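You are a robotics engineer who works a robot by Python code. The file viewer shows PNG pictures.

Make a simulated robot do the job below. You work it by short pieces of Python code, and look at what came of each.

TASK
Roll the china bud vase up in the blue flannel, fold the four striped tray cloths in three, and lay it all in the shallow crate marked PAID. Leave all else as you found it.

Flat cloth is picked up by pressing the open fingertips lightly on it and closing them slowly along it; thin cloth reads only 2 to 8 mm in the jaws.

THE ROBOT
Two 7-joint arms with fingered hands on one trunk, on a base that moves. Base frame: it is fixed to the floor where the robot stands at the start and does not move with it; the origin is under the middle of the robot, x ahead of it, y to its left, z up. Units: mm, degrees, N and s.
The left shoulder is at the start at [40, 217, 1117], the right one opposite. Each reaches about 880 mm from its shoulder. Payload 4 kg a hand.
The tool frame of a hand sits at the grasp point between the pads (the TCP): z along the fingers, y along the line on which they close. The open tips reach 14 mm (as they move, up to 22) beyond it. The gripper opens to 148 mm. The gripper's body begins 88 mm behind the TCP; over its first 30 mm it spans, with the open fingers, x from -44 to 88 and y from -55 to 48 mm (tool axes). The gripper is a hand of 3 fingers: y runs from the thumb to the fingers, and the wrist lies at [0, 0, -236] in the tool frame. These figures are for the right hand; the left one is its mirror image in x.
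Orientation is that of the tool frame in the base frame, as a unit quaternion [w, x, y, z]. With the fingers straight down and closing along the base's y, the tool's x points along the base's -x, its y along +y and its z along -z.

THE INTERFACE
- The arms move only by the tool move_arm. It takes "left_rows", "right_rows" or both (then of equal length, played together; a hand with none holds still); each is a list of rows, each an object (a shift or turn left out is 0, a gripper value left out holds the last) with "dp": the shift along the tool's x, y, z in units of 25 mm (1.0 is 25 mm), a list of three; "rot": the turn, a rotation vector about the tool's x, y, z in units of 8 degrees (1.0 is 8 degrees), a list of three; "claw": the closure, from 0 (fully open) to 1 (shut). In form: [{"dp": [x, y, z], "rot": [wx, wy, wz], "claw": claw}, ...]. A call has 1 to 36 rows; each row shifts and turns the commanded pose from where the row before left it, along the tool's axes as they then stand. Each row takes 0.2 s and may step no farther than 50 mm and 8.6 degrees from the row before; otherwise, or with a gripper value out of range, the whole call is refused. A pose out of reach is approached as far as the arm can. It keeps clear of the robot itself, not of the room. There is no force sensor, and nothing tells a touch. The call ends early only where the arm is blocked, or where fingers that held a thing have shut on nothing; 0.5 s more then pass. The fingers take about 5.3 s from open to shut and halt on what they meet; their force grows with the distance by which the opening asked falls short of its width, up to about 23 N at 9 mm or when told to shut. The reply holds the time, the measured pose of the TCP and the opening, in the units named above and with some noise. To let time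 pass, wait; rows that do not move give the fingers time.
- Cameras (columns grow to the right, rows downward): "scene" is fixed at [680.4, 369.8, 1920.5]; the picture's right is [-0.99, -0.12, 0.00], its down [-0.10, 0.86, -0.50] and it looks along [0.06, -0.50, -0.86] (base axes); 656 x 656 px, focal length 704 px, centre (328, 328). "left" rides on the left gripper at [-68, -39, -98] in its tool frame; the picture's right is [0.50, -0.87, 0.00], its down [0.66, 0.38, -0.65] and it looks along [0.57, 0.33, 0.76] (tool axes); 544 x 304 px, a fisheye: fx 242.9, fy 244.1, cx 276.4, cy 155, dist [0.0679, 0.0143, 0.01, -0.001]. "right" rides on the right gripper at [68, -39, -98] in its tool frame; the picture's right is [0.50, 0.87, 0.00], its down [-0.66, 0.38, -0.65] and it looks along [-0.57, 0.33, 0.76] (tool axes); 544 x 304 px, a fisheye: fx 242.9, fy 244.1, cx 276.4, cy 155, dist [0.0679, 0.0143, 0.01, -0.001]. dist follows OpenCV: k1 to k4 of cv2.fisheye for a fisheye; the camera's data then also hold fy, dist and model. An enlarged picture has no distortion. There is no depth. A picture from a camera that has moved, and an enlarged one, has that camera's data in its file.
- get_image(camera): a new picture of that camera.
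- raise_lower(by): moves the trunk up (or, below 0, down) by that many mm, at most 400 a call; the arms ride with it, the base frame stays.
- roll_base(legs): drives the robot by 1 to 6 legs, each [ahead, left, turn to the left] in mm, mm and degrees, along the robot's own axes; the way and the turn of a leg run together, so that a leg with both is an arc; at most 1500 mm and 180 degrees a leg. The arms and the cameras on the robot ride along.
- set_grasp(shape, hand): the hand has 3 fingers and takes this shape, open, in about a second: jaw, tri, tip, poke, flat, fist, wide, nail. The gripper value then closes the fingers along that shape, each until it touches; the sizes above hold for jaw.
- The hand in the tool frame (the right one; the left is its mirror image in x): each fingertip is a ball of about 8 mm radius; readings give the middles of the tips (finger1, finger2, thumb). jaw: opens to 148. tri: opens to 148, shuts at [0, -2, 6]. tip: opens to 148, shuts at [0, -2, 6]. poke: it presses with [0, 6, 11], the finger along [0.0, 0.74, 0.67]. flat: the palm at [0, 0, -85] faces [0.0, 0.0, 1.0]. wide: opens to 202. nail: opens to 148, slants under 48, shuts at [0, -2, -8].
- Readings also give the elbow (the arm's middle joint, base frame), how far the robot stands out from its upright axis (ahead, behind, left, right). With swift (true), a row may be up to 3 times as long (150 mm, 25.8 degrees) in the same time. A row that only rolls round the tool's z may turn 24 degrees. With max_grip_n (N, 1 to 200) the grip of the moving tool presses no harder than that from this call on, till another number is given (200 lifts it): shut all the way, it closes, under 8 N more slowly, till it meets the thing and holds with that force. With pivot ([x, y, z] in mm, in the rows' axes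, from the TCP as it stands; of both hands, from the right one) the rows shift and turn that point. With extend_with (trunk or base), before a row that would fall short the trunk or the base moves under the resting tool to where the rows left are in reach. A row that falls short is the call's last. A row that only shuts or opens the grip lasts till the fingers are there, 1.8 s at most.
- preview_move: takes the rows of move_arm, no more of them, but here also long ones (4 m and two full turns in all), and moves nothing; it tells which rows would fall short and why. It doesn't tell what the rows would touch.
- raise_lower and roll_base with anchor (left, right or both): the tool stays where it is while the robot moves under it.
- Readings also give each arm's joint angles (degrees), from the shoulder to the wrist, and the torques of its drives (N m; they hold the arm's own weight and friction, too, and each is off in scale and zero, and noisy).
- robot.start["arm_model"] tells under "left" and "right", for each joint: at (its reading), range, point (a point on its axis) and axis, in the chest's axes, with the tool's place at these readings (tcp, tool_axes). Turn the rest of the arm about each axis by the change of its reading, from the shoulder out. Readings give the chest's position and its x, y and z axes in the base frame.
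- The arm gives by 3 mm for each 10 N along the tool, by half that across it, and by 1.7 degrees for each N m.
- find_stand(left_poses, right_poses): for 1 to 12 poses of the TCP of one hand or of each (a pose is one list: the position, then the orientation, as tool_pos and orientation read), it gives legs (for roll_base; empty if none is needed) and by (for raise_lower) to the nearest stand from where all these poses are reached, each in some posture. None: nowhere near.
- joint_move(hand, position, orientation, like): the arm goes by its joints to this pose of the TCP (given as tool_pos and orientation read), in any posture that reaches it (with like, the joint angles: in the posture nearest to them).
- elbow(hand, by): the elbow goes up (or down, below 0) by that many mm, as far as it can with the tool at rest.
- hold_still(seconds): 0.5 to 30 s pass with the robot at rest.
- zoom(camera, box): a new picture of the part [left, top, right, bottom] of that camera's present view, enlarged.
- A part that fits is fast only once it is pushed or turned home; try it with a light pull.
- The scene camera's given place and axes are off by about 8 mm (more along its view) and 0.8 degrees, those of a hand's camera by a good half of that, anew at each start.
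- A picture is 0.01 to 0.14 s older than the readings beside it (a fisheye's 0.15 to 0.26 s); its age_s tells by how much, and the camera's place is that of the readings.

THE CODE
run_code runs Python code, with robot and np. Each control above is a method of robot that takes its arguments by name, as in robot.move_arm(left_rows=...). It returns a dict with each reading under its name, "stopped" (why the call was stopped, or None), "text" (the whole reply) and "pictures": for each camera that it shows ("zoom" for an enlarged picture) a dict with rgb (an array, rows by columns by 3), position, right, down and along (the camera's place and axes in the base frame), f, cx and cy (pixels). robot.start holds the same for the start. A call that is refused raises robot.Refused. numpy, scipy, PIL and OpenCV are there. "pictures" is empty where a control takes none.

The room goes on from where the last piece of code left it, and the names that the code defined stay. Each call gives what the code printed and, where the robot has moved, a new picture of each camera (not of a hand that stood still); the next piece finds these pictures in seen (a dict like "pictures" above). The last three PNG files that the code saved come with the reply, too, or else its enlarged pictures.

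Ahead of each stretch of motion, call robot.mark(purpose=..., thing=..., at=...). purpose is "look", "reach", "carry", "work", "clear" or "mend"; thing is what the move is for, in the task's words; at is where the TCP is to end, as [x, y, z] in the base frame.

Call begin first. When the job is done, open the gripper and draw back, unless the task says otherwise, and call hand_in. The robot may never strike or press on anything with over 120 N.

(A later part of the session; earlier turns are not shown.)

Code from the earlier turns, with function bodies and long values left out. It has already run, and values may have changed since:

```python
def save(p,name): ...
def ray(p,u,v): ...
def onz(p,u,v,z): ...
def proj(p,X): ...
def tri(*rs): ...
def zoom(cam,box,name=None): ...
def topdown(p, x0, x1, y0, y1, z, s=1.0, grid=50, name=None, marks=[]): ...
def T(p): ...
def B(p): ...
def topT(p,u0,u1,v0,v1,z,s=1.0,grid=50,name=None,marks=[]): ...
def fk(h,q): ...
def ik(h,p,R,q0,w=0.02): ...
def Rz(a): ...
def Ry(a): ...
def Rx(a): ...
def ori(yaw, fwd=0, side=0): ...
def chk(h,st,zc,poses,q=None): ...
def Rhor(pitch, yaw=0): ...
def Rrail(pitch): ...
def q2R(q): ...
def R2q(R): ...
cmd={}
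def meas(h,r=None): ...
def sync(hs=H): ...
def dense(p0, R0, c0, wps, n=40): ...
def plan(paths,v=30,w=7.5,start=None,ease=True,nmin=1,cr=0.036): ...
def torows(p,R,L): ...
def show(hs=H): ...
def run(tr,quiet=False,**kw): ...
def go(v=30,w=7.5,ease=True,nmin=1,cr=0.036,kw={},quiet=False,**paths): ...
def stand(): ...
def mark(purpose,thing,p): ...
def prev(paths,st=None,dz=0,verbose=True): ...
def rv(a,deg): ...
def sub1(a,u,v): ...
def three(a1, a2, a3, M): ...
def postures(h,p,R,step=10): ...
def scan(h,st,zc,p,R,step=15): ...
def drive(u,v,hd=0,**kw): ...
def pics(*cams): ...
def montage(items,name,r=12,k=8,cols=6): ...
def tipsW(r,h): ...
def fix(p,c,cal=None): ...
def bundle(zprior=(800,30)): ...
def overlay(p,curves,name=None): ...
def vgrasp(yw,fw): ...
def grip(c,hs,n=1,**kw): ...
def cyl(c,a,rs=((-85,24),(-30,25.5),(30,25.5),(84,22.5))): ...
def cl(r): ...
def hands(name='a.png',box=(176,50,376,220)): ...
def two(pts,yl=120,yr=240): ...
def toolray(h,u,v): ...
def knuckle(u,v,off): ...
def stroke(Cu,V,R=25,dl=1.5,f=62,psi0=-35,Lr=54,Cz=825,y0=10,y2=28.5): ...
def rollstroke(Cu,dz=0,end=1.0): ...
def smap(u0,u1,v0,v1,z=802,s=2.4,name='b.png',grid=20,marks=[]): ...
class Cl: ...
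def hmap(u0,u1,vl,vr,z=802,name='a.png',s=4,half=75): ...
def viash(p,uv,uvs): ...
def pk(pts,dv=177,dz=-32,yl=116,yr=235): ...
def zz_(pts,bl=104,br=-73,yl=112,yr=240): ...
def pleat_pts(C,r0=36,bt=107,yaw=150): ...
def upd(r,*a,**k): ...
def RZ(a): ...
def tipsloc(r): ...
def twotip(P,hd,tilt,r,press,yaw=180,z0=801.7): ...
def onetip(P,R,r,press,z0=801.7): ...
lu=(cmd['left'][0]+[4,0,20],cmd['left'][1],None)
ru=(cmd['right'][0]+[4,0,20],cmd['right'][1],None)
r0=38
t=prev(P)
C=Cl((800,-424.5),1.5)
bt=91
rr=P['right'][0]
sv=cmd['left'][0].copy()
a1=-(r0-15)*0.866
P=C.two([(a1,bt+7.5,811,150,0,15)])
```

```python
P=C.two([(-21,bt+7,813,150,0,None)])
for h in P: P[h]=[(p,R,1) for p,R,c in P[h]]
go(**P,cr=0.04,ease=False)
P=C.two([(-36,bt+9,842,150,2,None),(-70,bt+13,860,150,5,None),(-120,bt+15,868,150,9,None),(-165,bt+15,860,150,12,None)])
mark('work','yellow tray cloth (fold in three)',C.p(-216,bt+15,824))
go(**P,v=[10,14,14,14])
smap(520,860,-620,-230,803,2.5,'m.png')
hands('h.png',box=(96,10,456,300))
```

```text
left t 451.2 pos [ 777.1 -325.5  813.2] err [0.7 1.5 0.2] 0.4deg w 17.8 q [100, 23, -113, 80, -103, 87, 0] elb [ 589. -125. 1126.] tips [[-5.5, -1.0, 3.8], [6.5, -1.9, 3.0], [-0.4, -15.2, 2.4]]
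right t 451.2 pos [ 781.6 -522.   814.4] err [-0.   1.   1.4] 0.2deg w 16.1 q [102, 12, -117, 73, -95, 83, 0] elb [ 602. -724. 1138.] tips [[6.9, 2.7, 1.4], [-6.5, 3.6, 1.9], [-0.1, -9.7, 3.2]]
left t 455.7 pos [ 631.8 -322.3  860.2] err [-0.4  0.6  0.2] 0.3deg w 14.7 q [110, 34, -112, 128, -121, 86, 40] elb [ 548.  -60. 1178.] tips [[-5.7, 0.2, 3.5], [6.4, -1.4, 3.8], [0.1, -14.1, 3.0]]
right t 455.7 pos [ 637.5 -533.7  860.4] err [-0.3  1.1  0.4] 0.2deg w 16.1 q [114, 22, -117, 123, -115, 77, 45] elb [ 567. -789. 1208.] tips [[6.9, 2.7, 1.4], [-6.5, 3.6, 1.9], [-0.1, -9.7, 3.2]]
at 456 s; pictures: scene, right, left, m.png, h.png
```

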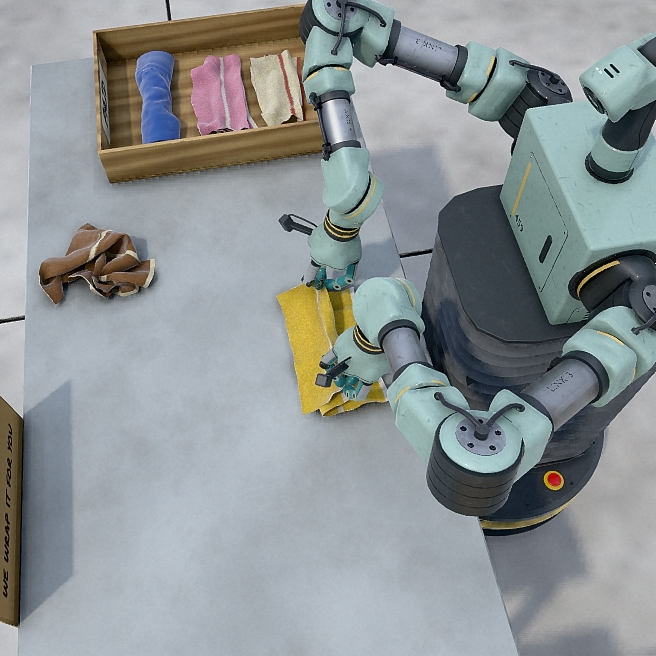

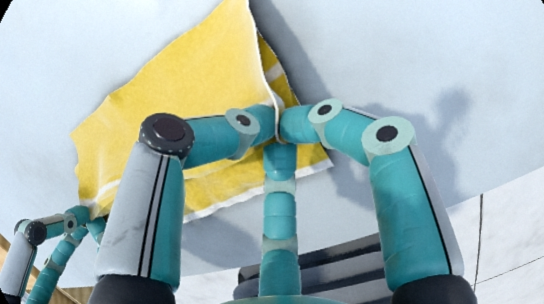

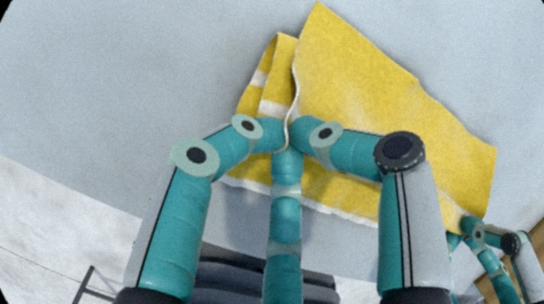

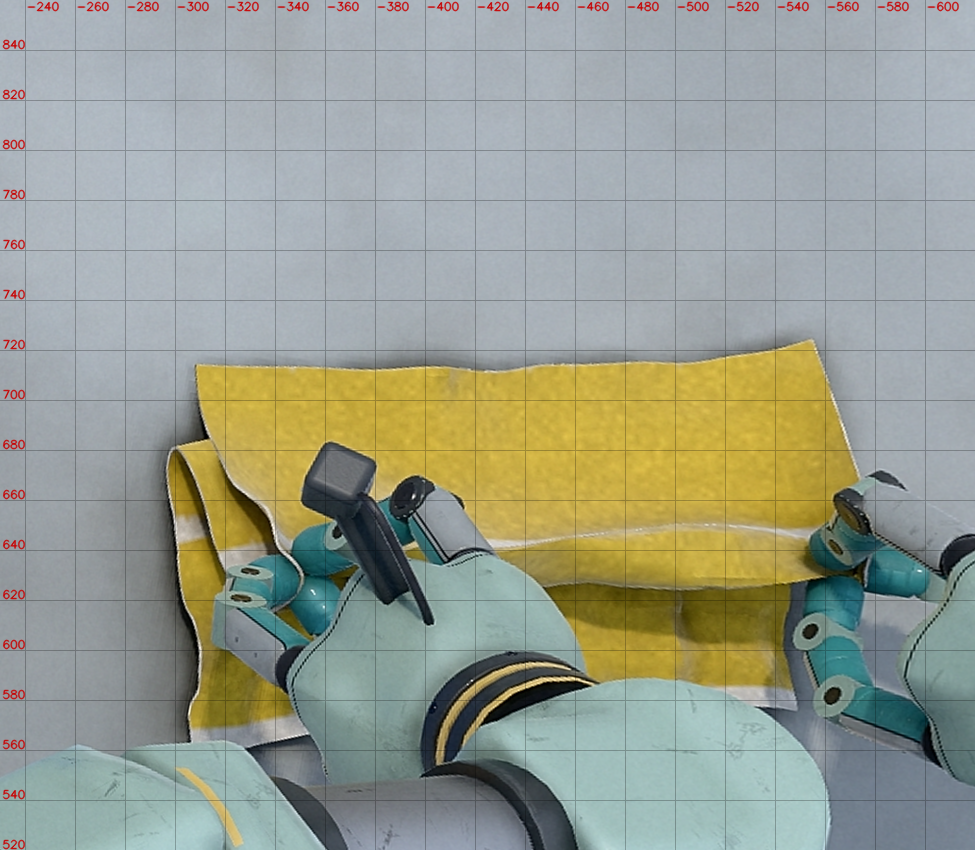

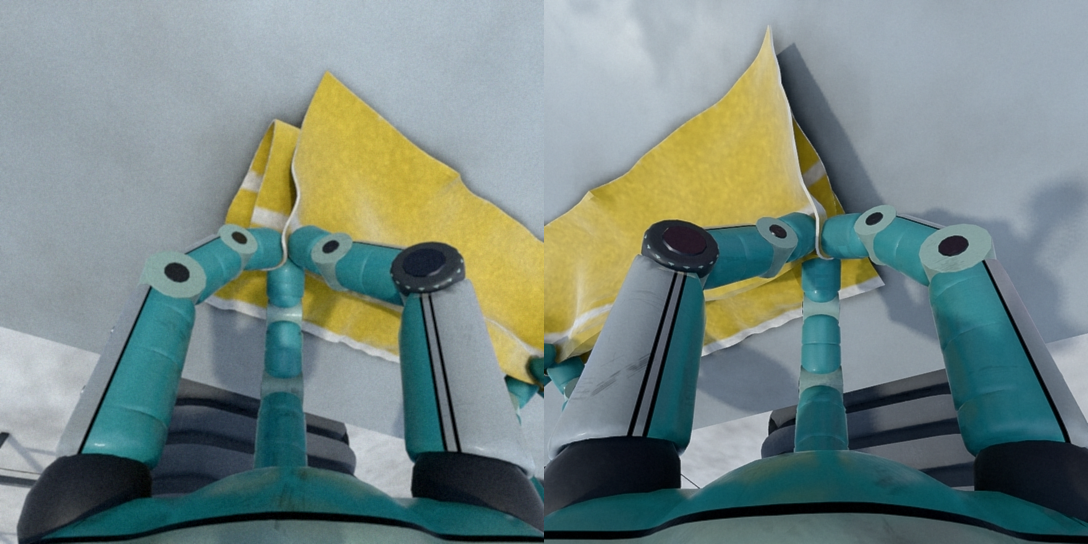

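```python
C2=Cl((588,-426),3.0)
P=C2.two([(16,107,842,150,15,None),(0,108,822,150,16,None)])
P2=C2.two([(-1,110,822,150,16,12),(-3,118,828,150,16,26)])
P3=C2.two([(2,122,850,150,14,30),(40,105,862,138,8,36)])
t=prev({h:P[h]+P2[h]+P3[h] for h in P})
if 'every' in t:
    go(**P,v=10)
    mark('clear','yellow tray cloth',P3['left'][-1][0])
    go(**P2,cr=0.05,v=6,ease=False)
    go(**P3,v=16,cr=0.05)
    smap(520,860,-620,-230,803,2.5,'m.png')
    hmap(540,740,-340,-510,z=808,name='a.png',s=3,half=85)
```

```text
every row is in reach
left t 457.8 pos [ 582.5 -317.7  822.3] err [0.1 0.5 0.3] 0.1deg w 14.7 q [106, 33, -117, 141, -137, 89, 58] elb [ 558.  -67. 1156.] tips [[-5.7, 0.2, 3.5], [6.4, -1.4, 3.8], [0.5, -15.1, 3.0]]
right t 457.8 pos [ 593.5 -532.8  822.5] err [-0.1  1.   0.5] 0.4deg w 16.1 q [110, 20, -119, 135, -131, 80, 62] elb [ 580. -774. 1186.] tips [[6.9, 2.7, 1.4], [-6.5, 3.6, 1.9], [-0.1, -9.7, 3.2]]
left t 459.2 pos [ 578.6 -308.1  827.7] err [-0.3  0.2 -0.3] 0.2deg w 36.4 q [107, 34, -117, 143, -137, 89, 58] elb [ 551.  -57. 1160.] tips [[-21.9, 12.9, 5.1], [22.4, 12.8, 6.1], [-0.4, -25.7, 5.9]]
right t 459.2 pos [ 591.  -543.1  828.8] err [-0.2  0.9  0.8] 0.3deg w 35.0 q [111, 22, -119, 136, -130, 80, 61] elb [ 575. -785. 1191.] tips [[22.9, 13.2, 6.6], [-22.6, 13.1, 4.9], [0.3, -26.3, 6.2]]
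left t 461.1 pos [ 622.4 -319.1  862.1] err [-0.  -0.1  0.1] 0.2deg w 57.0 q [112, 34, -114, 127, -115, 84, 27] elb [ 544.  -59. 1185.] tips [[-30.5, 17.9, 6.4], [31.0, 18.0, 6.5], [0.3, -35.4, 5.6]]
right t 461.1 pos [ 633.1 -527.6  862.7] err [-0.3  1.2  0.7] 0.2deg w 54.9 q [115, 21, -118, 120, -107, 75, 28] elb [ 567. -781. 1216.] tips [[30.9, 18.0, 5.7], [-31.2, 18.6, 6.3], [0.0, -36.6, 6.4]]
at 461 s; pictures: scene, right, left, m.png, a.png
```

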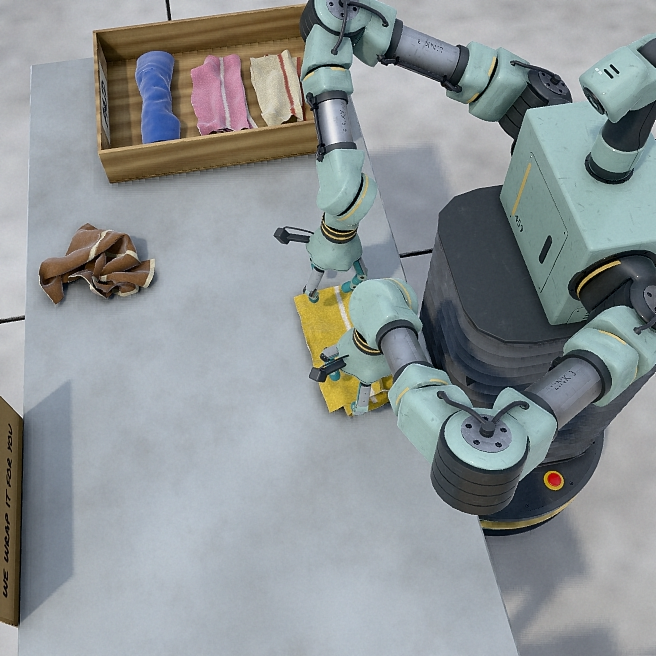

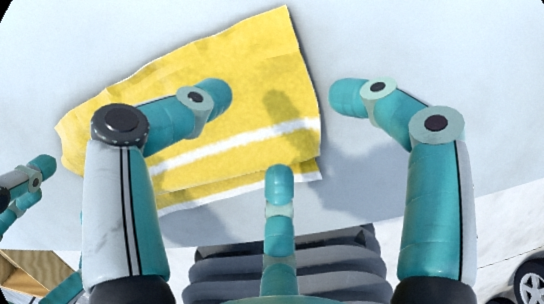

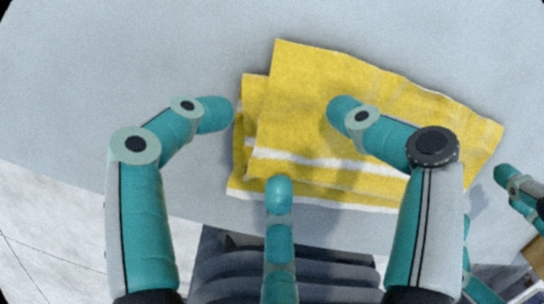

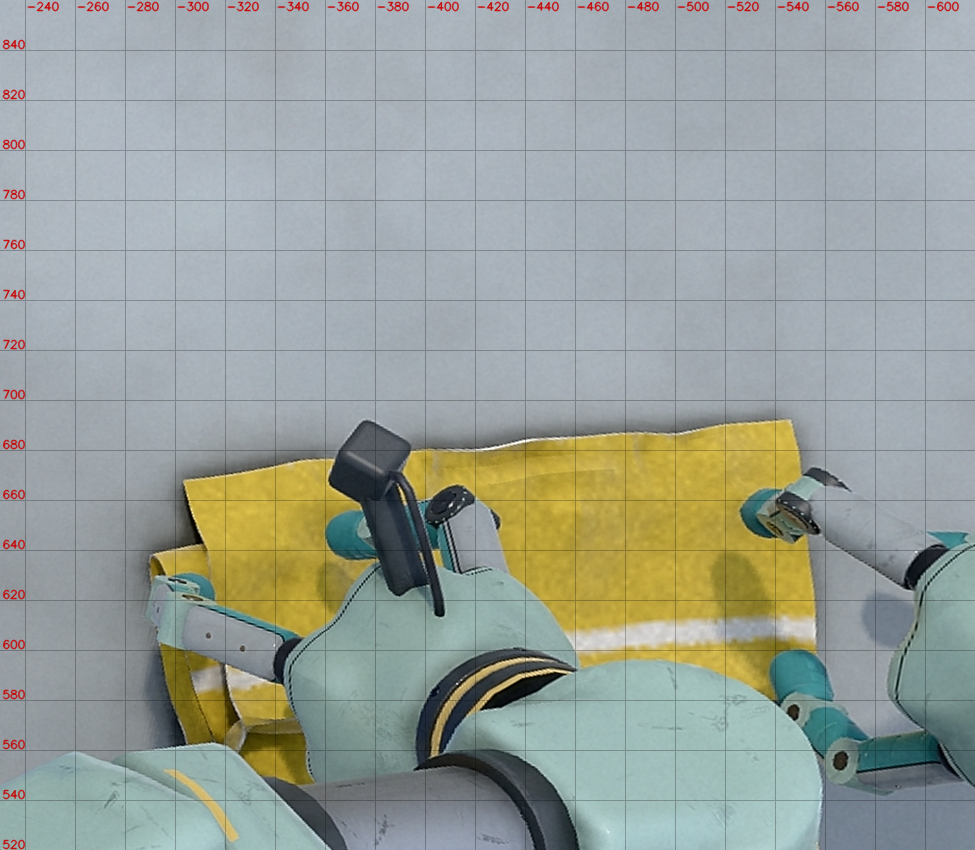

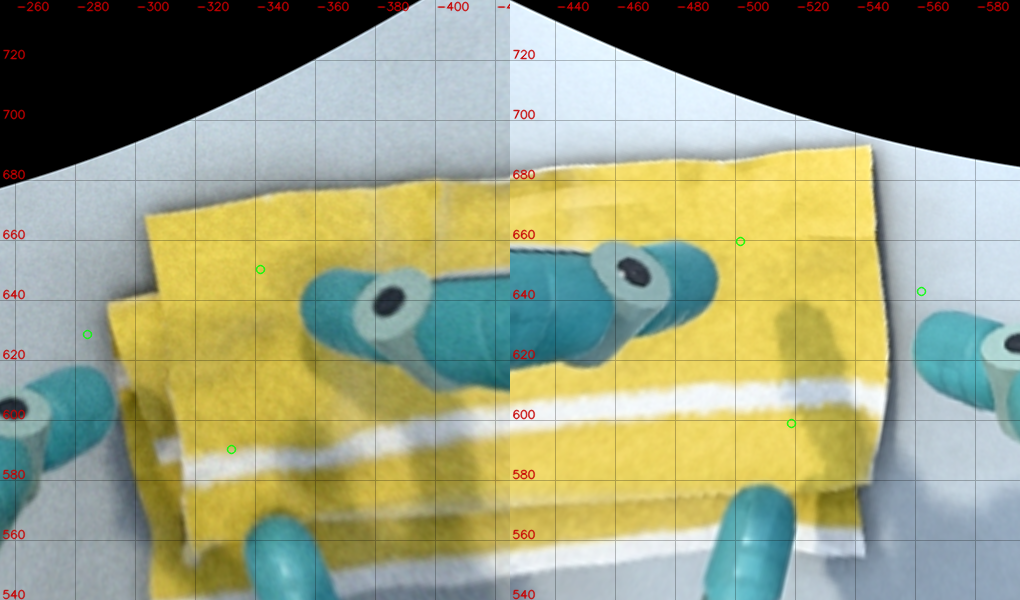

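```python
def fartips(C,a,b,tilt,r,press,z0=801.7):
    out={}
    for h,sg,yw in (('left',1,120),('right',-1,240)):
        R=C.two([(0,0,800,120,tilt,r)])[h][0][1]
        W=tipsloc(r)@R.T
        f=C.p(1,0,0)-C.p(0,0,0)
        o=np.argsort(-(W@f))[:2]
        m=W[o].mean(0)
        out[h]=[(C.p(a,sg*b,z0+8-press)-m,R,cl(r))]
    return out
def cat(*Ps): return {h:sum([P[h] for P in Ps],[]) for h in Ps[0]}
C=Cl((681,-424.5),5.6)
P=cat(fartips(C,-5,78,-18,38,-22),fartips(C,-5,78,-18,38,2))
t=prev(P)
if 'every' in t:
    mark('reach','yellow tray cloth (top hem)',P['left'][-1][0])
    go(**P,v=[16,8])
    P=fartips(C,-24,78,-18,38,2)
    mark('work','yellow tray cloth (even the layers)',P['left'][-1][0])
    go(**P,v=5)
    hmap(520,700,-340,-510,z=806,name='a.png',s=3,half=85)
    zoom('scene',(280,320,420,440),'z.png')
```

```text
every row is in reach
left t 463.5 pos [ 652.7 -348.9  821. ] err [0.4 0.1 1.7] 0.3deg w 59.8 q [102, 24, -114, 94, -90, 91, -21] elb [ 584. -115. 1138.] tips [[-32.1, 19.4, 6.0], [32.3, 19.0, 6.5], [0.3, -37.3, 5.4]]
right t 463.5 pos [ 667.7 -503.1  821.8] err [0.2 1.1 2.5] 0.1deg w 58.1 q [104, 11, -119, 84, -83, 91, -32] elb [ 601. -719. 1152.] tips [[31.9, 19.0, 5.5], [-32.8, 19.2, 6.5], [0.5, -36.1, 6.4]]
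left t 465.4 pos [ 634.1 -350.9  821.2] err [ 0.7 -0.1  1.9] 0.4deg w 60.5 q [102, 26, -114, 99, -91, 90, -16] elb [ 581. -109. 1138.] tips [[-32.9, 19.0, 5.9], [32.3, 19.0, 6.5], [0.3, -37.3, 5.4]]
right t 465.4 pos [ 649.7 -504.9  821.6] err [1.1 1.2 2.3] 0.3deg w 60.2 q [104, 13, -118, 89, -84, 89, -28] elb [ 598. -729. 1155.] tips [[33.2, 19.4, 6.8], [-32.8, 19.2, 6.5], [0.1, -36.9, 6.6]]
at 465 s; pictures: scene, right, left, a.png, z.png
```

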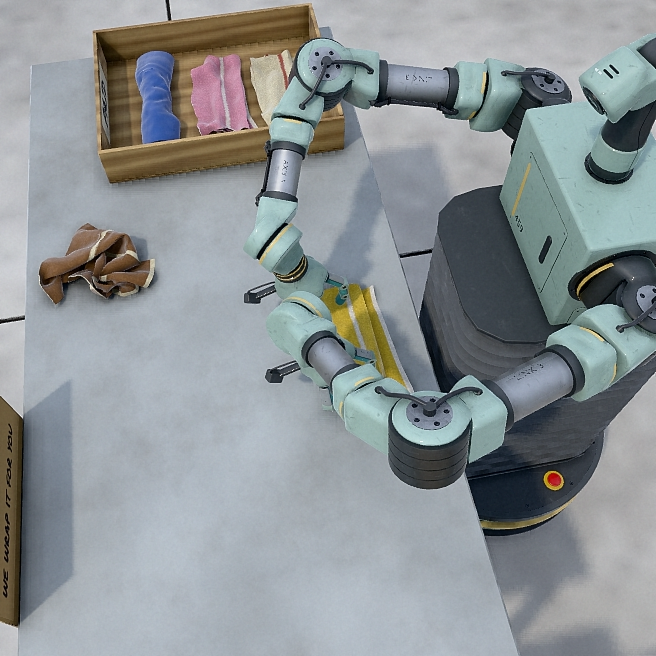

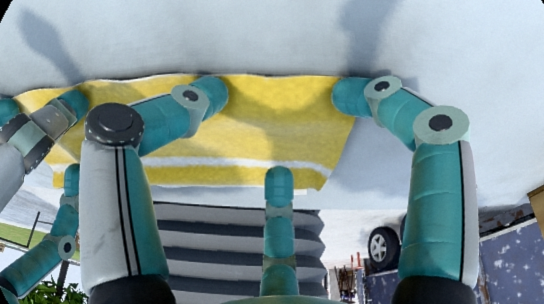

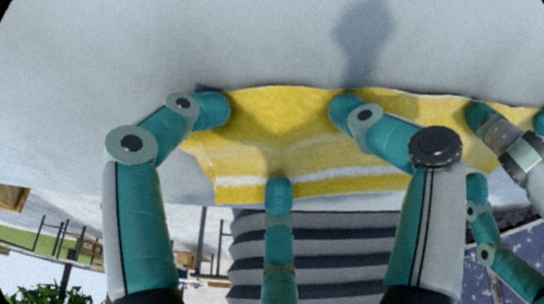

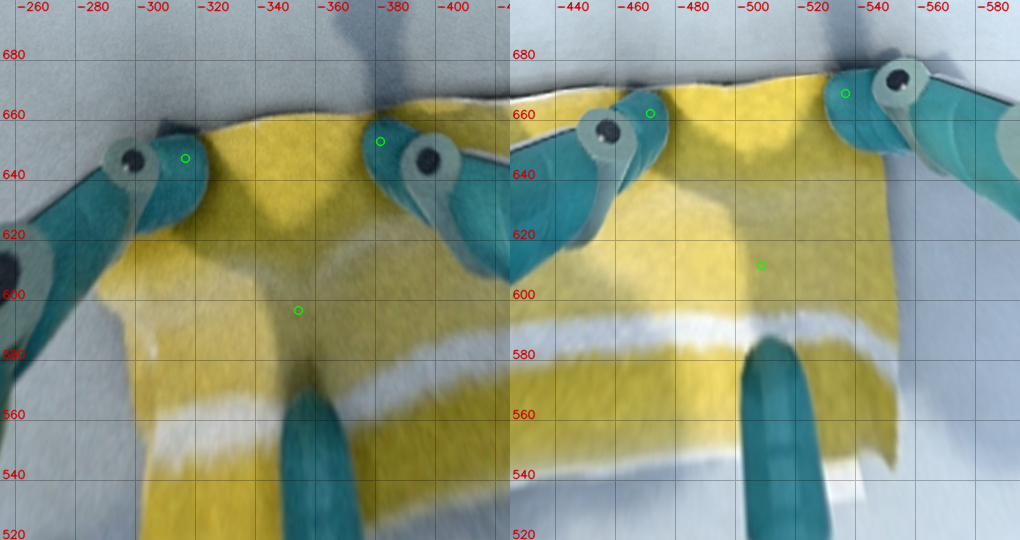

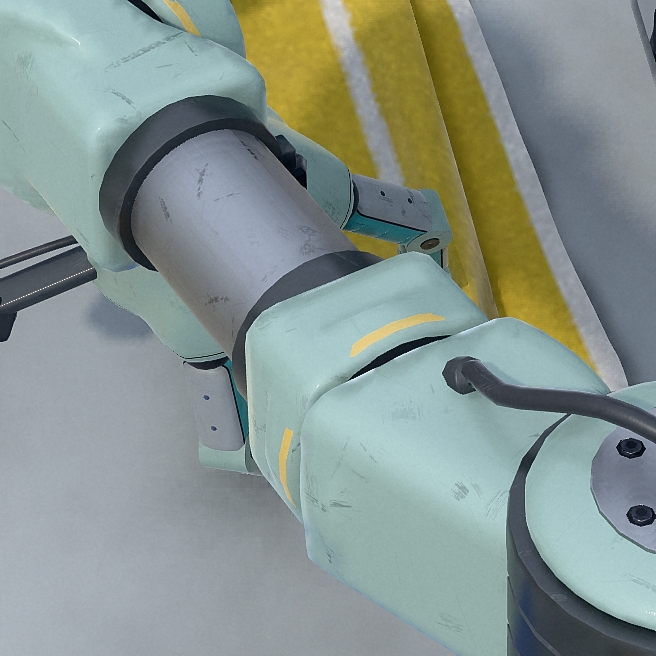

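```python
smap(460,720,-600,-250,803,3,'m.png')
```

```text
at 465 s; pictures: m.png
```

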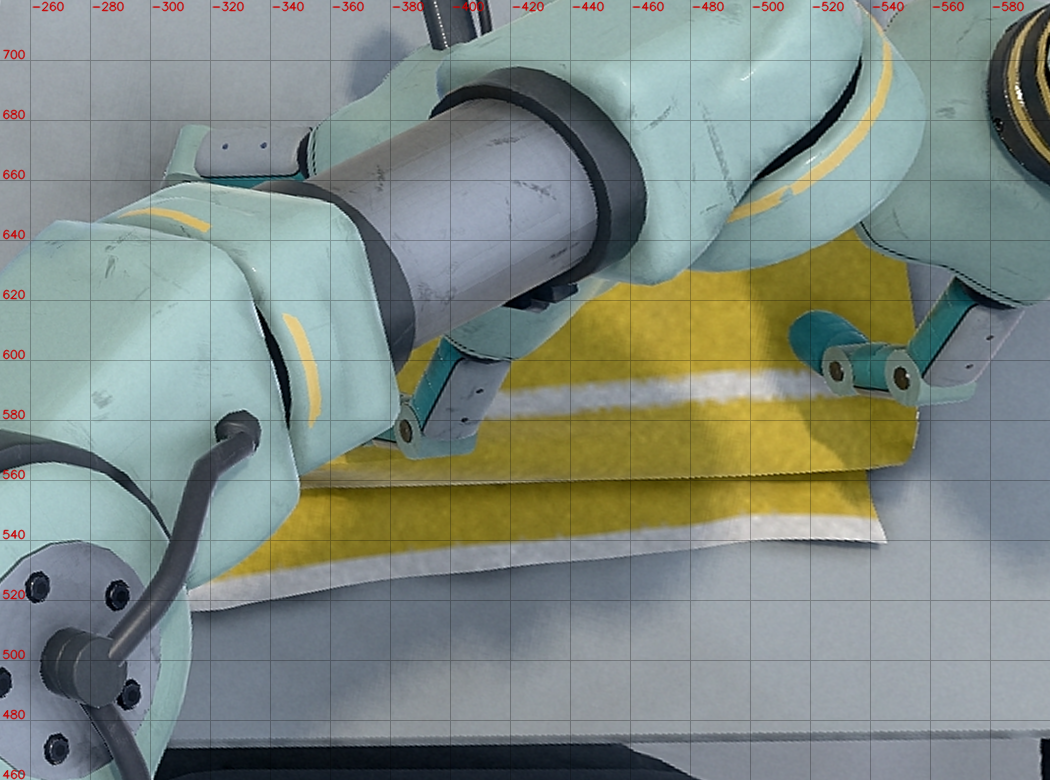

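```python
C=Cl((665.5,-426),5.0)
up={h:[(cmd[h][0]+[4,0,22],cmd[h][1],None)] for h in cmd}
P=cat(up,C.two([(-58,135.4,850,150,0,80.8),(-62,135.4,835,150,0,80.8),(-62,135.4,814,150,0,80.8)]))
t=prev(P)
if 'every' in t:
    mark('mend','yellow tray cloth (even the layers)',P['left'][-1][0])
    go(**P,v=[12,14,10,8],cr=0.045)
    hmap(500,700,-310,-540,z=804,name='a.png',s=3,half=85)
```

```text
every row is in reach
left t 470.0 pos [ 592.1 -296.7  814.9] err [ 0.2 -0.1  0.9] 0.3deg w 145.9 q [107, 38, -117, 128, -113, 82, 38] elb [ 542.  -41. 1153.] tips [[-69.6, 40.1, 6.1], [70.4, 40.3, 6.2], [-0.3, -80.5, 5.8]]
right t 470.0 pos [ 615.5 -565.5  815.3] err [0.  0.8 1.3] 0.3deg w 145.9 q [111, 26, -122, 120, -105, 73, 32] elb [ 569. -809. 1184.] tips [[70.1, 40.3, 6.1], [-70.4, 41.0, 5.7], [-0.4, -81.3, 5.9]]
at 470 s; pictures: scene, right, left, a.png
```

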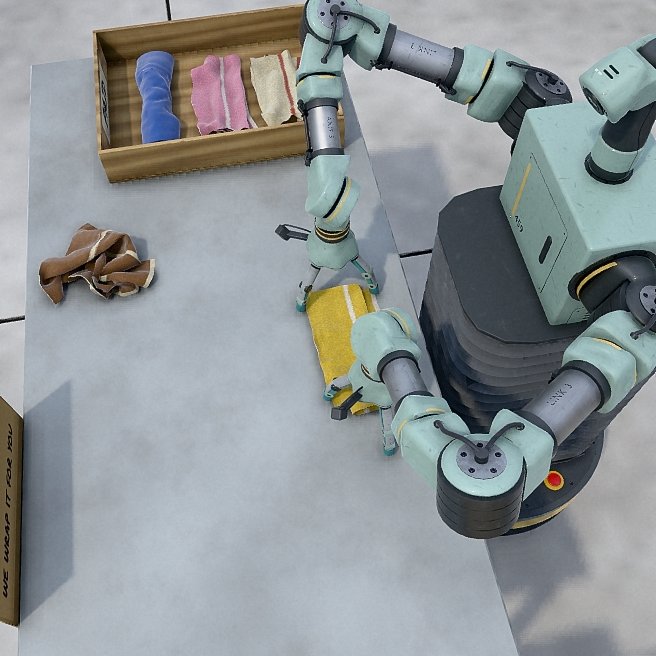

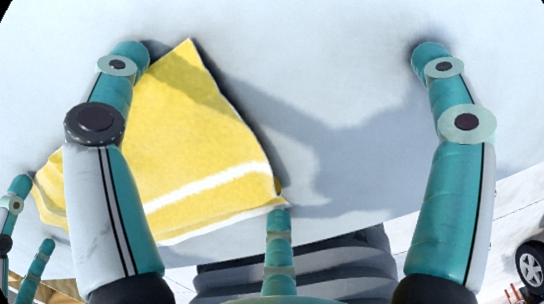

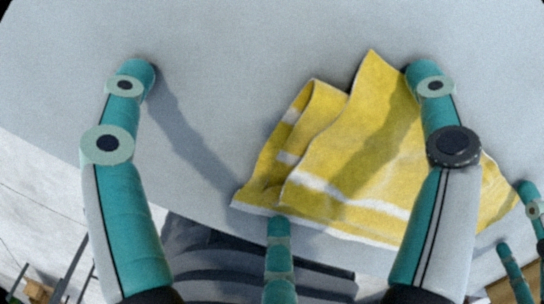

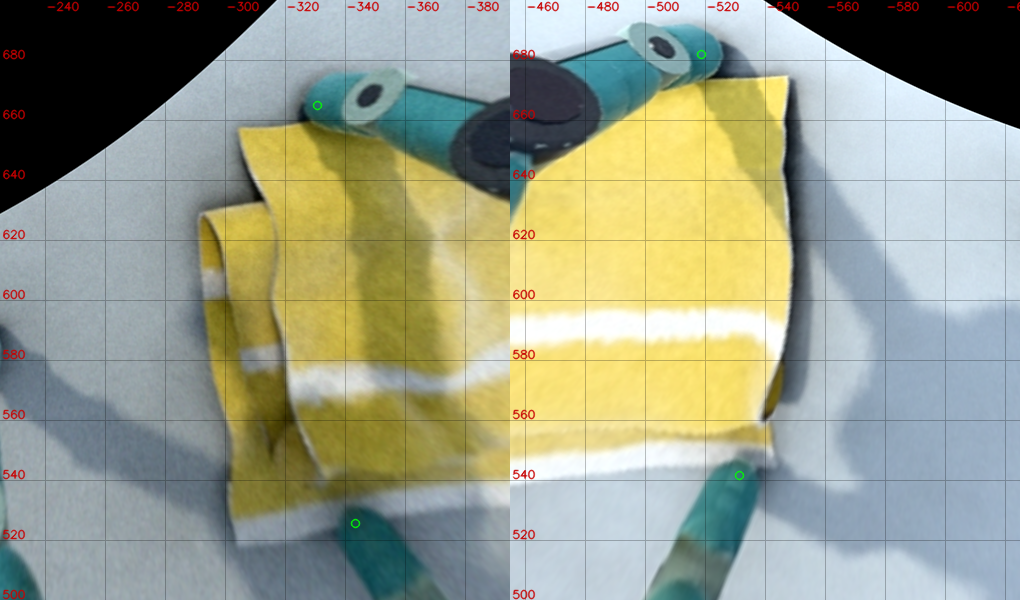

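```python
P=C.two([(-75,95+32.3,813.5,150,0,64.7)])
go(**P,cr=0.025,ease=False)
hmap(500,700,-310,-540,z=804,name='a.png',s=3,half=85)
hands('h.png',box=(96,10,456,300))
```

```text
left t 472.3 pos [ 579.7 -306.   814.1] err [ 0.  -0.3  0.6] 0.4deg w 113.4 q [106, 36, -116, 130, -114, 82, 42] elb [ 547.  -47. 1152.] tips [[-55.2, 32.0, 5.8], [67.7, 38.1, 2.8], [0.2, -64.1, 6.2]]
right t 472.3 pos [ 602.  -558.6  813.8] err [0.1 0.7 0.3] 0.3deg w 112.3 q [110, 25, -122, 122, -106, 73, 36] elb [ 570. -803. 1182.] tips [[62.0, 36.3, 3.4], [-66.0, 37.6, 3.7], [-0.3, -64.2, 6.3]]
at 473 s; pictures: scene, right, left, a.png, h.png
```

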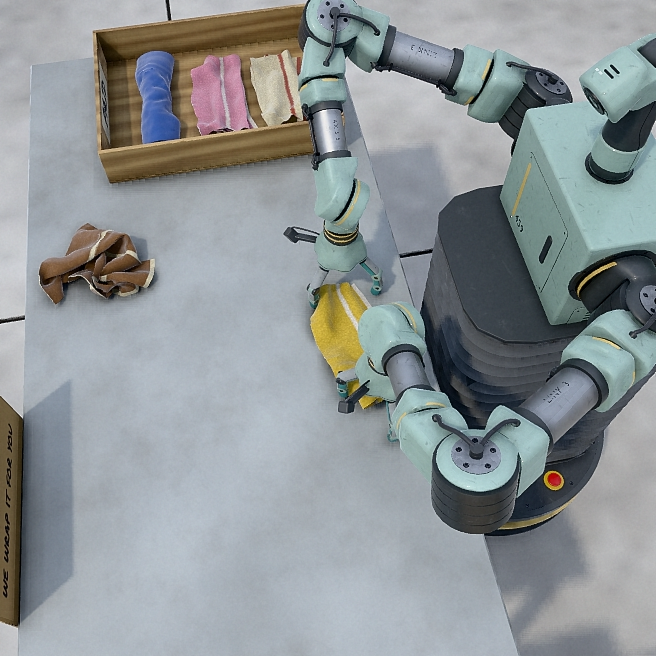

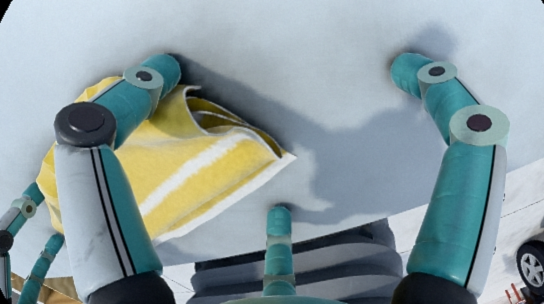

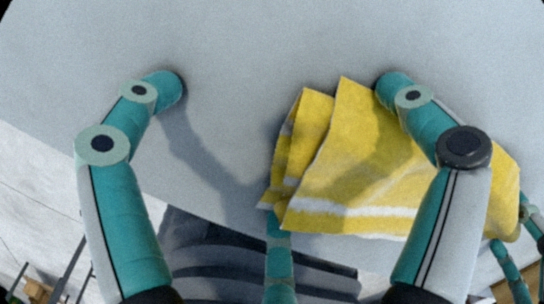

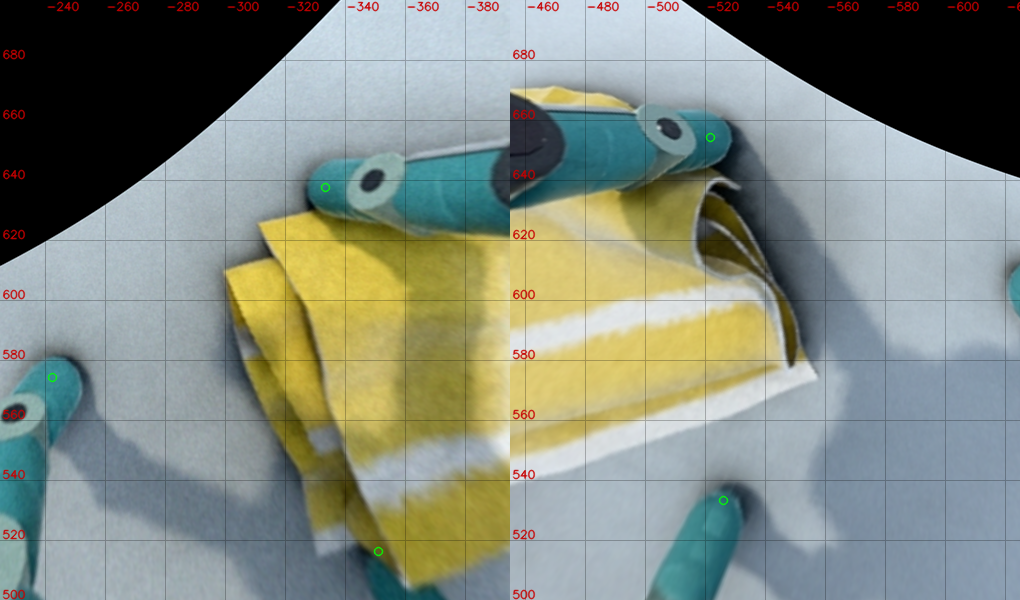

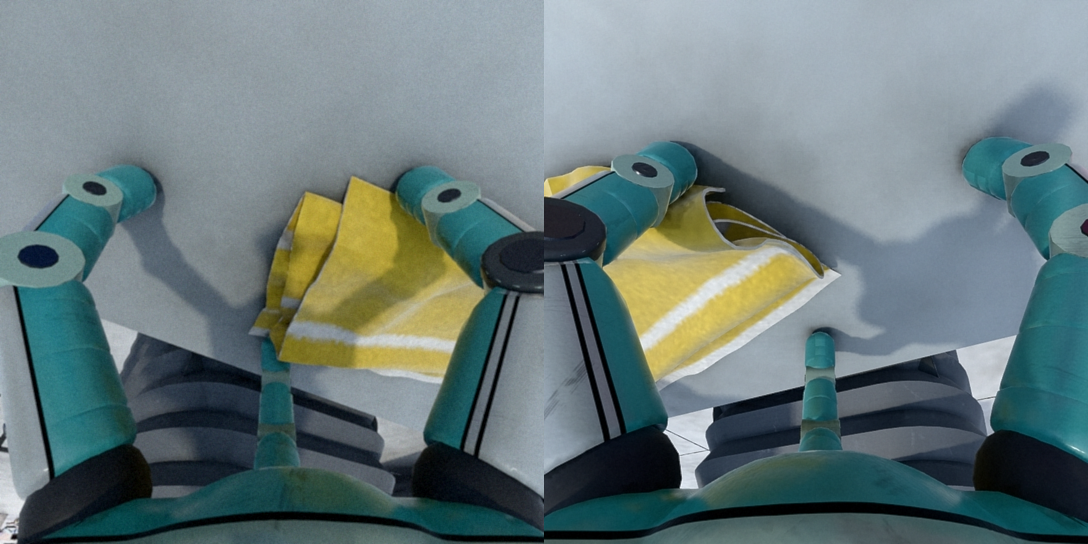

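```python
up={h:[(cmd[h][0]+[2,0,15],cmd[h][1],None)] for h in cmd}
P=cat(up,C.two([(-40,125,868,140,0,55),(-15,112,885,128,0,40)]))
mark('mend','yellow tray cloth (even the layers)',P['left'][-1][0])
go(**P,v=[8,14,14],cr=0.045)
hmap(480,720,-350,-500,z=806,name='a.png',s=2.6,half=95)
smap(460,720,-600,-250,803,3,'m.png')
```

```text
STOPPED stopped in row 2 (right hand): the held thing left the tool; the commanded pose is now the measured one
time: 473.6
left_tool_pos: [643.9, -125.9, 821.0]
left_orientation: [0.002, -0.653, 0.758, -0.001]
left_grip_width: 80.1
left_shape: jaw
left_fingertips: [[-39.0, 23.3, 6.6], [43.2, 25.2, 6.2], [-0.1, -48.4, 6.1]]
left_joint angles: [106.8, 36.5, -115.8, 129.6, -113.4, 82.4, 41.3]
left_joint torques: [15.12, -2.13, 5.47, -0.19, -0.13, 0.08, 0.06]
left_elbow: [535.0, 113.0, 1156.0]
right_tool_pos: [737.8, -361.5, 822.2]
right_orientation: [0.001, 0.944, -0.329, 0.002]
right_grip_width: 107.8
right_shape: jaw
right_fingertips: [[55.1, 31.5, 5.5], [-56.5, 32.0, 5.6], [0.8, -65.0, 6.1]]
right_join
left t 473.6 pos [ 580.6 -305.6  821. ] err [-60.2  10.1 -64. ] 21.8deg w 80.1 q [107, 36, -116, 130, -113, 82, 41] elb [ 545.  -46. 1156.] tips [[-39.0, 23.3, 6.6], [43.2, 25.2, 6.2], [-0.1, -48.4, 6.1]]
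right t 473.6 pos [ 602.8 -558.3  822.2] err [-57.5 -19.4 -62.8] 22.1deg w 107.8 q [111, 25, -121, 122, -105, 73, 35] elb [ 569. -804. 1188.] tips [[55.1, 31.5, 5.5], [-56.5, 32.0, 5.6], [0.8, -65.0, 6.1]]
Traceback (most recent call last):
  File "code151", line 4, in <module>
    go(**P,v=[8,14,14],cr=0.045)
    ~~^^^^^^^^^^^^^^^^^^^^^^^^^^
  File "code9", line 70, in go
    def go(v=30,w=7.5,ease=True,nmin=1,cr=0.036,kw={},quiet=False,**paths): return run(plan(paths,v,w,ease=ease,nmin=nmin,cr=cr),quiet,**kw)
                                                                                   ~~~^^^^^^^^^^^^^^^^^^^^^^^^^^^^^^^^^^^^^^^^^^^^^^^^^^^^^^
  File "code9", line 67, in run
    show(list(tr));raise RuntimeError('stopped')
                   ^^^^^^^^^^^^^^^^^^^^^^^^^^^^^
RuntimeError: stopped
at 474 s; pictures: scene, right, left
```

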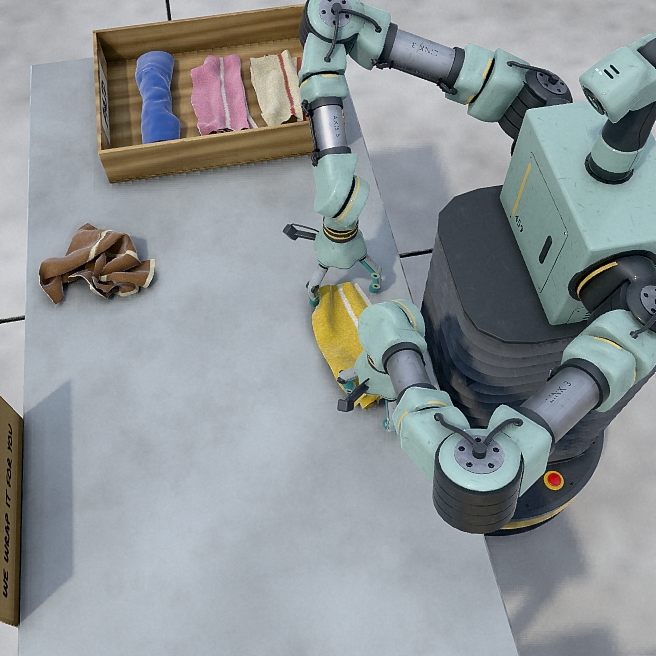

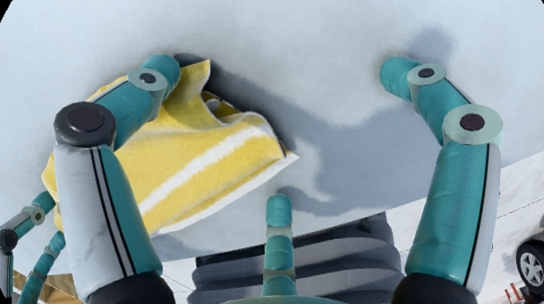

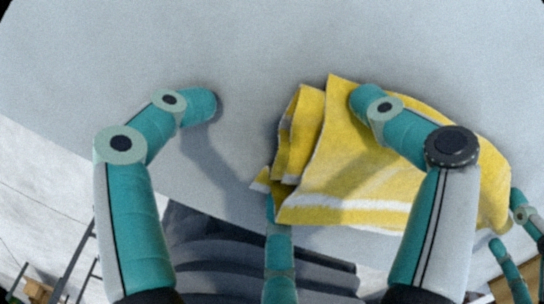

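```python
sync()
L=cmd['left'];Rr=cmd['right']
go(left=[(L[0]+[-6,6,4],None,cl(76)),(L[0]+[-6,10,45],None,cl(76))],right=[(Rr[0]+[3,-3,6],None,cl(72)),(Rr[0]+[6,-4,45],None,cl(72))],v=10,cr=0.06)
P=C.two([(-15,118,890,130,0,44)])
go(**P,v=16,cr=0.05)
hmap(480,720,-350,-500,z=806,name='a.png',s=2.6,half=95)
smap(460,720,-600,-250,803,3,'m.png')
```

```text
left t 477.9 pos [ 574.6 -295.3  866. ] err [0.  0.4 0. ] 0.0deg w 136.1 q [113, 39, -113, 131, -108, 86, 37] elb [ 526.  -32. 1183.] tips [[-66.1, 37.8, 6.5], [65.7, 38.1, 5.5], [-0.6, -75.5, 5.9]]
right t 477.9 pos [ 609.1 -562.7  866.7] err [ 0.3 -0.4 -0.5] 0.0deg w 127.7 q [116, 27, -118, 121, -99, 77, 29] elb [ 554. -813. 1215.] tips [[62.0, 35.7, 5.4], [-61.9, 36.0, 5.6], [0.5, -72.5, 6.2]]
left t 480.7 pos [ 640.4 -309.6  889.9] err [ 0.1  0.2 -0.1] 0.4deg w 68.2 q [114, 34, -113, 116, -101, 88, 5] elb [ 538.  -57. 1199.] tips [[-36.9, 20.7, 6.3], [36.4, 21.4, 6.0], [0.2, -42.4, 5.9]]
right t 480.7 pos [ 660.7 -544.6  890.5] err [-0.2  0.2  0.5] 0.4deg w 71.4 q [117, 23, -118, 108, -93, 80, -3] elb [ 560. -791. 1222.] tips [[37.8, 22.7, 6.5], [-38.4, 21.7, 5.4], [-0.6, -43.8, 5.8]]
at 481 s; pictures: scene, right, left, a.png, m.png
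```

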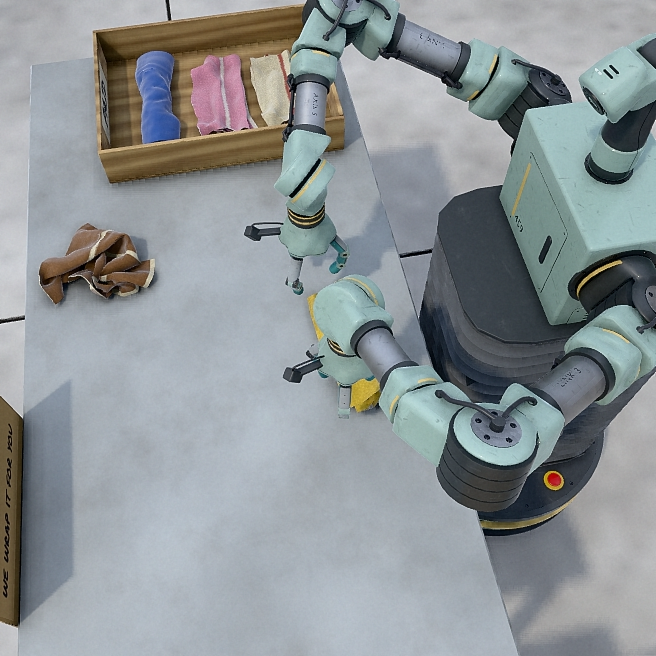

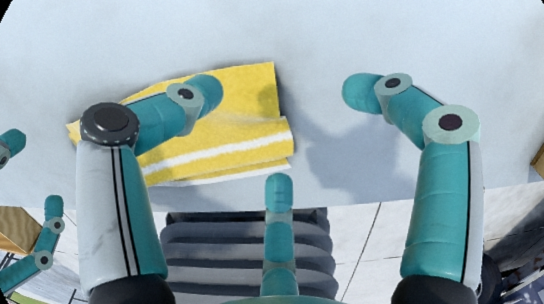

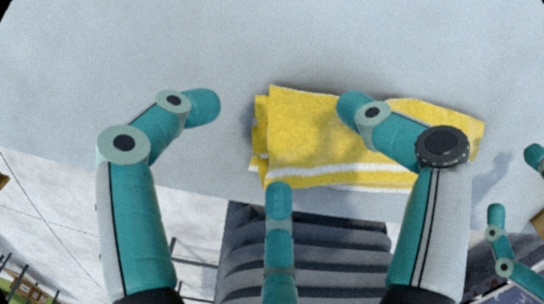

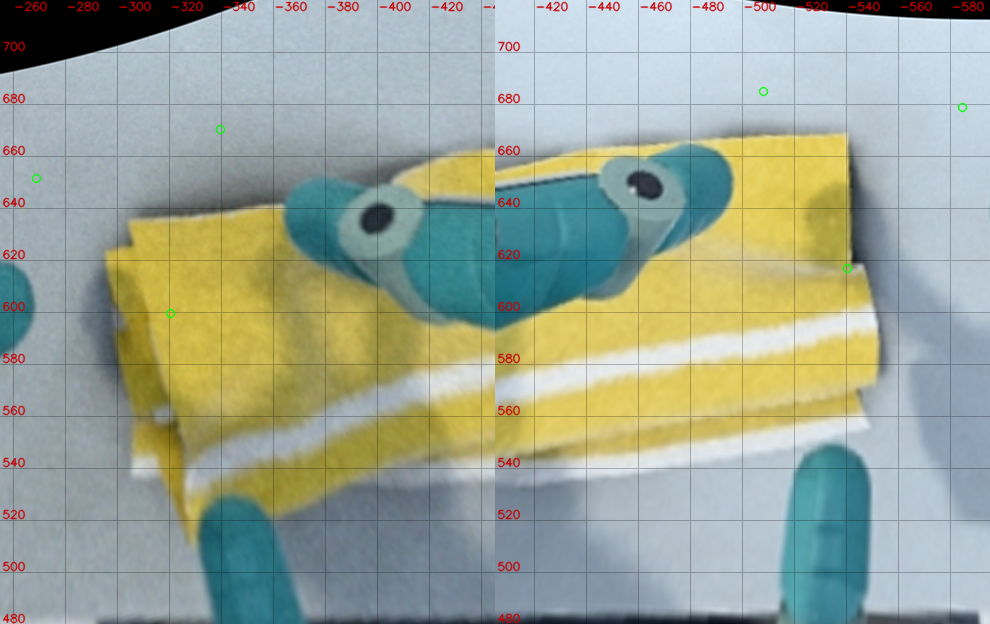

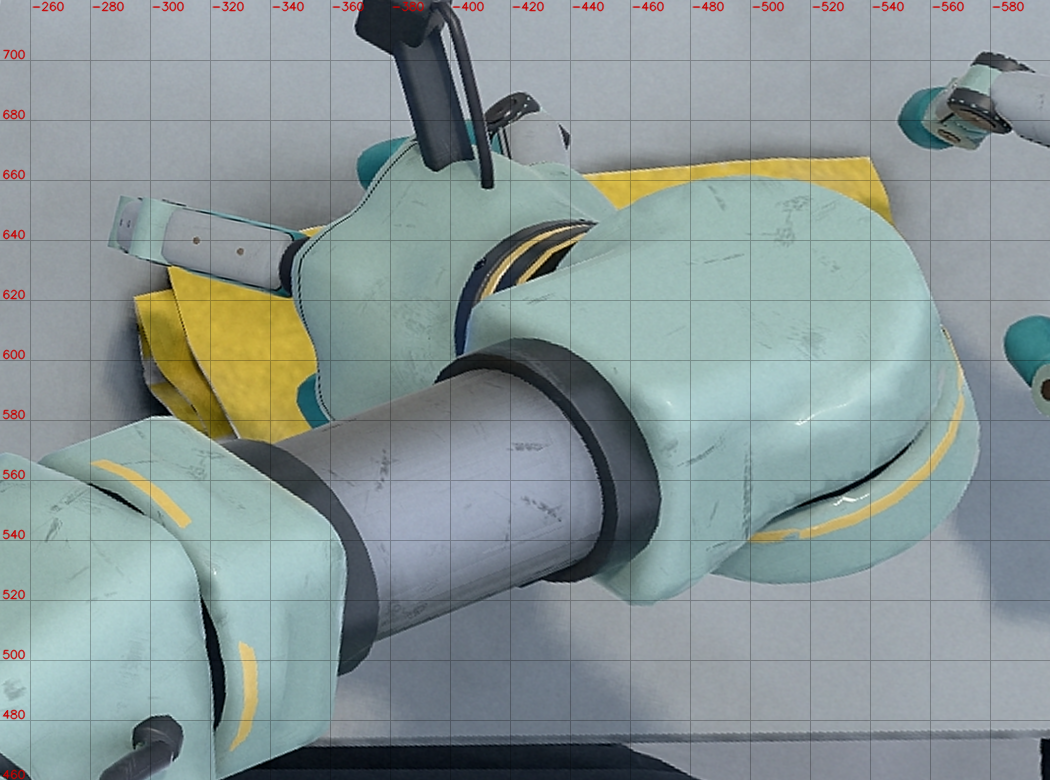

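```python
a=zoom('right',(190,40,340,190),'z.png')
b=zoom('left',(220,65,370,215),'y.png')
```

```text
at 481 s; pictures: z.png, y.png
```

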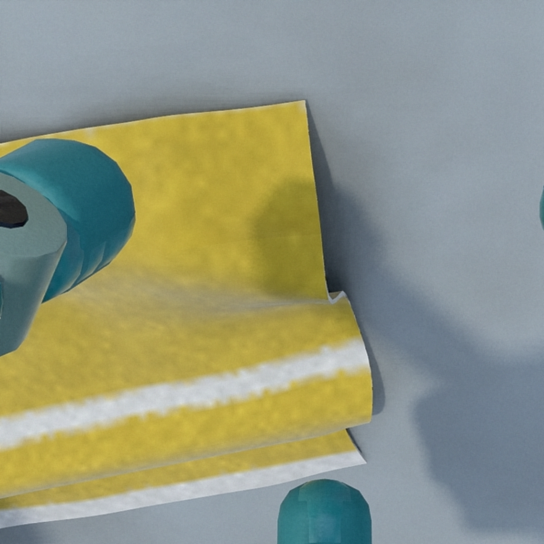

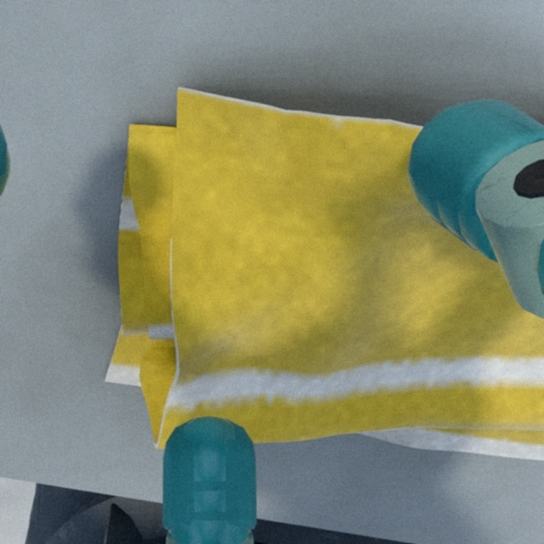

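```python
C=Cl((653,-424),8.0)
P=C.two([(-10.5,79,845,120,0,41),(-10.5,79,811,120,0,41)])
mark('reach','yellow tray cloth (folded)',P['left'][-1][0])
go(**P,v=[14,8])
hands('g.png',box=(146,30,406,250))
P=C.two([(-34,78,811.5,120,0,17)])
go(**P,cr=0.03,ease=False)
hands('h.png',box=(146,30,406,250))
```

```text
left t 483.5 pos [ 631.2 -347.4  814.9] err [-0.4 -0.2  3.9] 0.6deg w 66.8 q [106, 28, -116, 115, -107, 80, 9] elb [ 572.  -95. 1157.] tips [[-35.7, 19.3, 6.1], [34.5, 21.2, 5.3], [-0.2, -41.0, 5.9]]
right t 483.5 pos [ 652.9 -503.3  815.4] err [-0.7  0.3  4.4] 0.4deg w 66.8 q [108, 16, -119, 106, -99, 74, -6] elb [ 590. -748. 1175.] tips [[35.2, 19.3, 6.1], [-33.7, 19.6, 5.5], [-0.2, -41.5, 5.4]]
left t 486.4 pos [ 609.9 -352.4  816.8] err [ 1.4 -0.9  5.3] 0.6deg w 12.6 q [106, 28, -116, 121, -110, 80, 15] elb [ 571.  -94. 1158.] tips [[-8.4, -2.1, 7.0], [6.5, -3.4, 5.0], [-0.3, -23.2, 5.3]]
right t 486.4 pos [ 630.3 -506.   812.9] err [0.1 0.  1.4] 0.2deg w 22.0 q [109, 16, -120, 112, -101, 72, 0] elb [ 588. -752. 1180.] tips [[7.2, 1.1, 0.6], [-9.6, 5.3, 2.3], [0.2, -12.9, 2.9]]
at 486 s; pictures: scene, right, left, g.png, h.png
```

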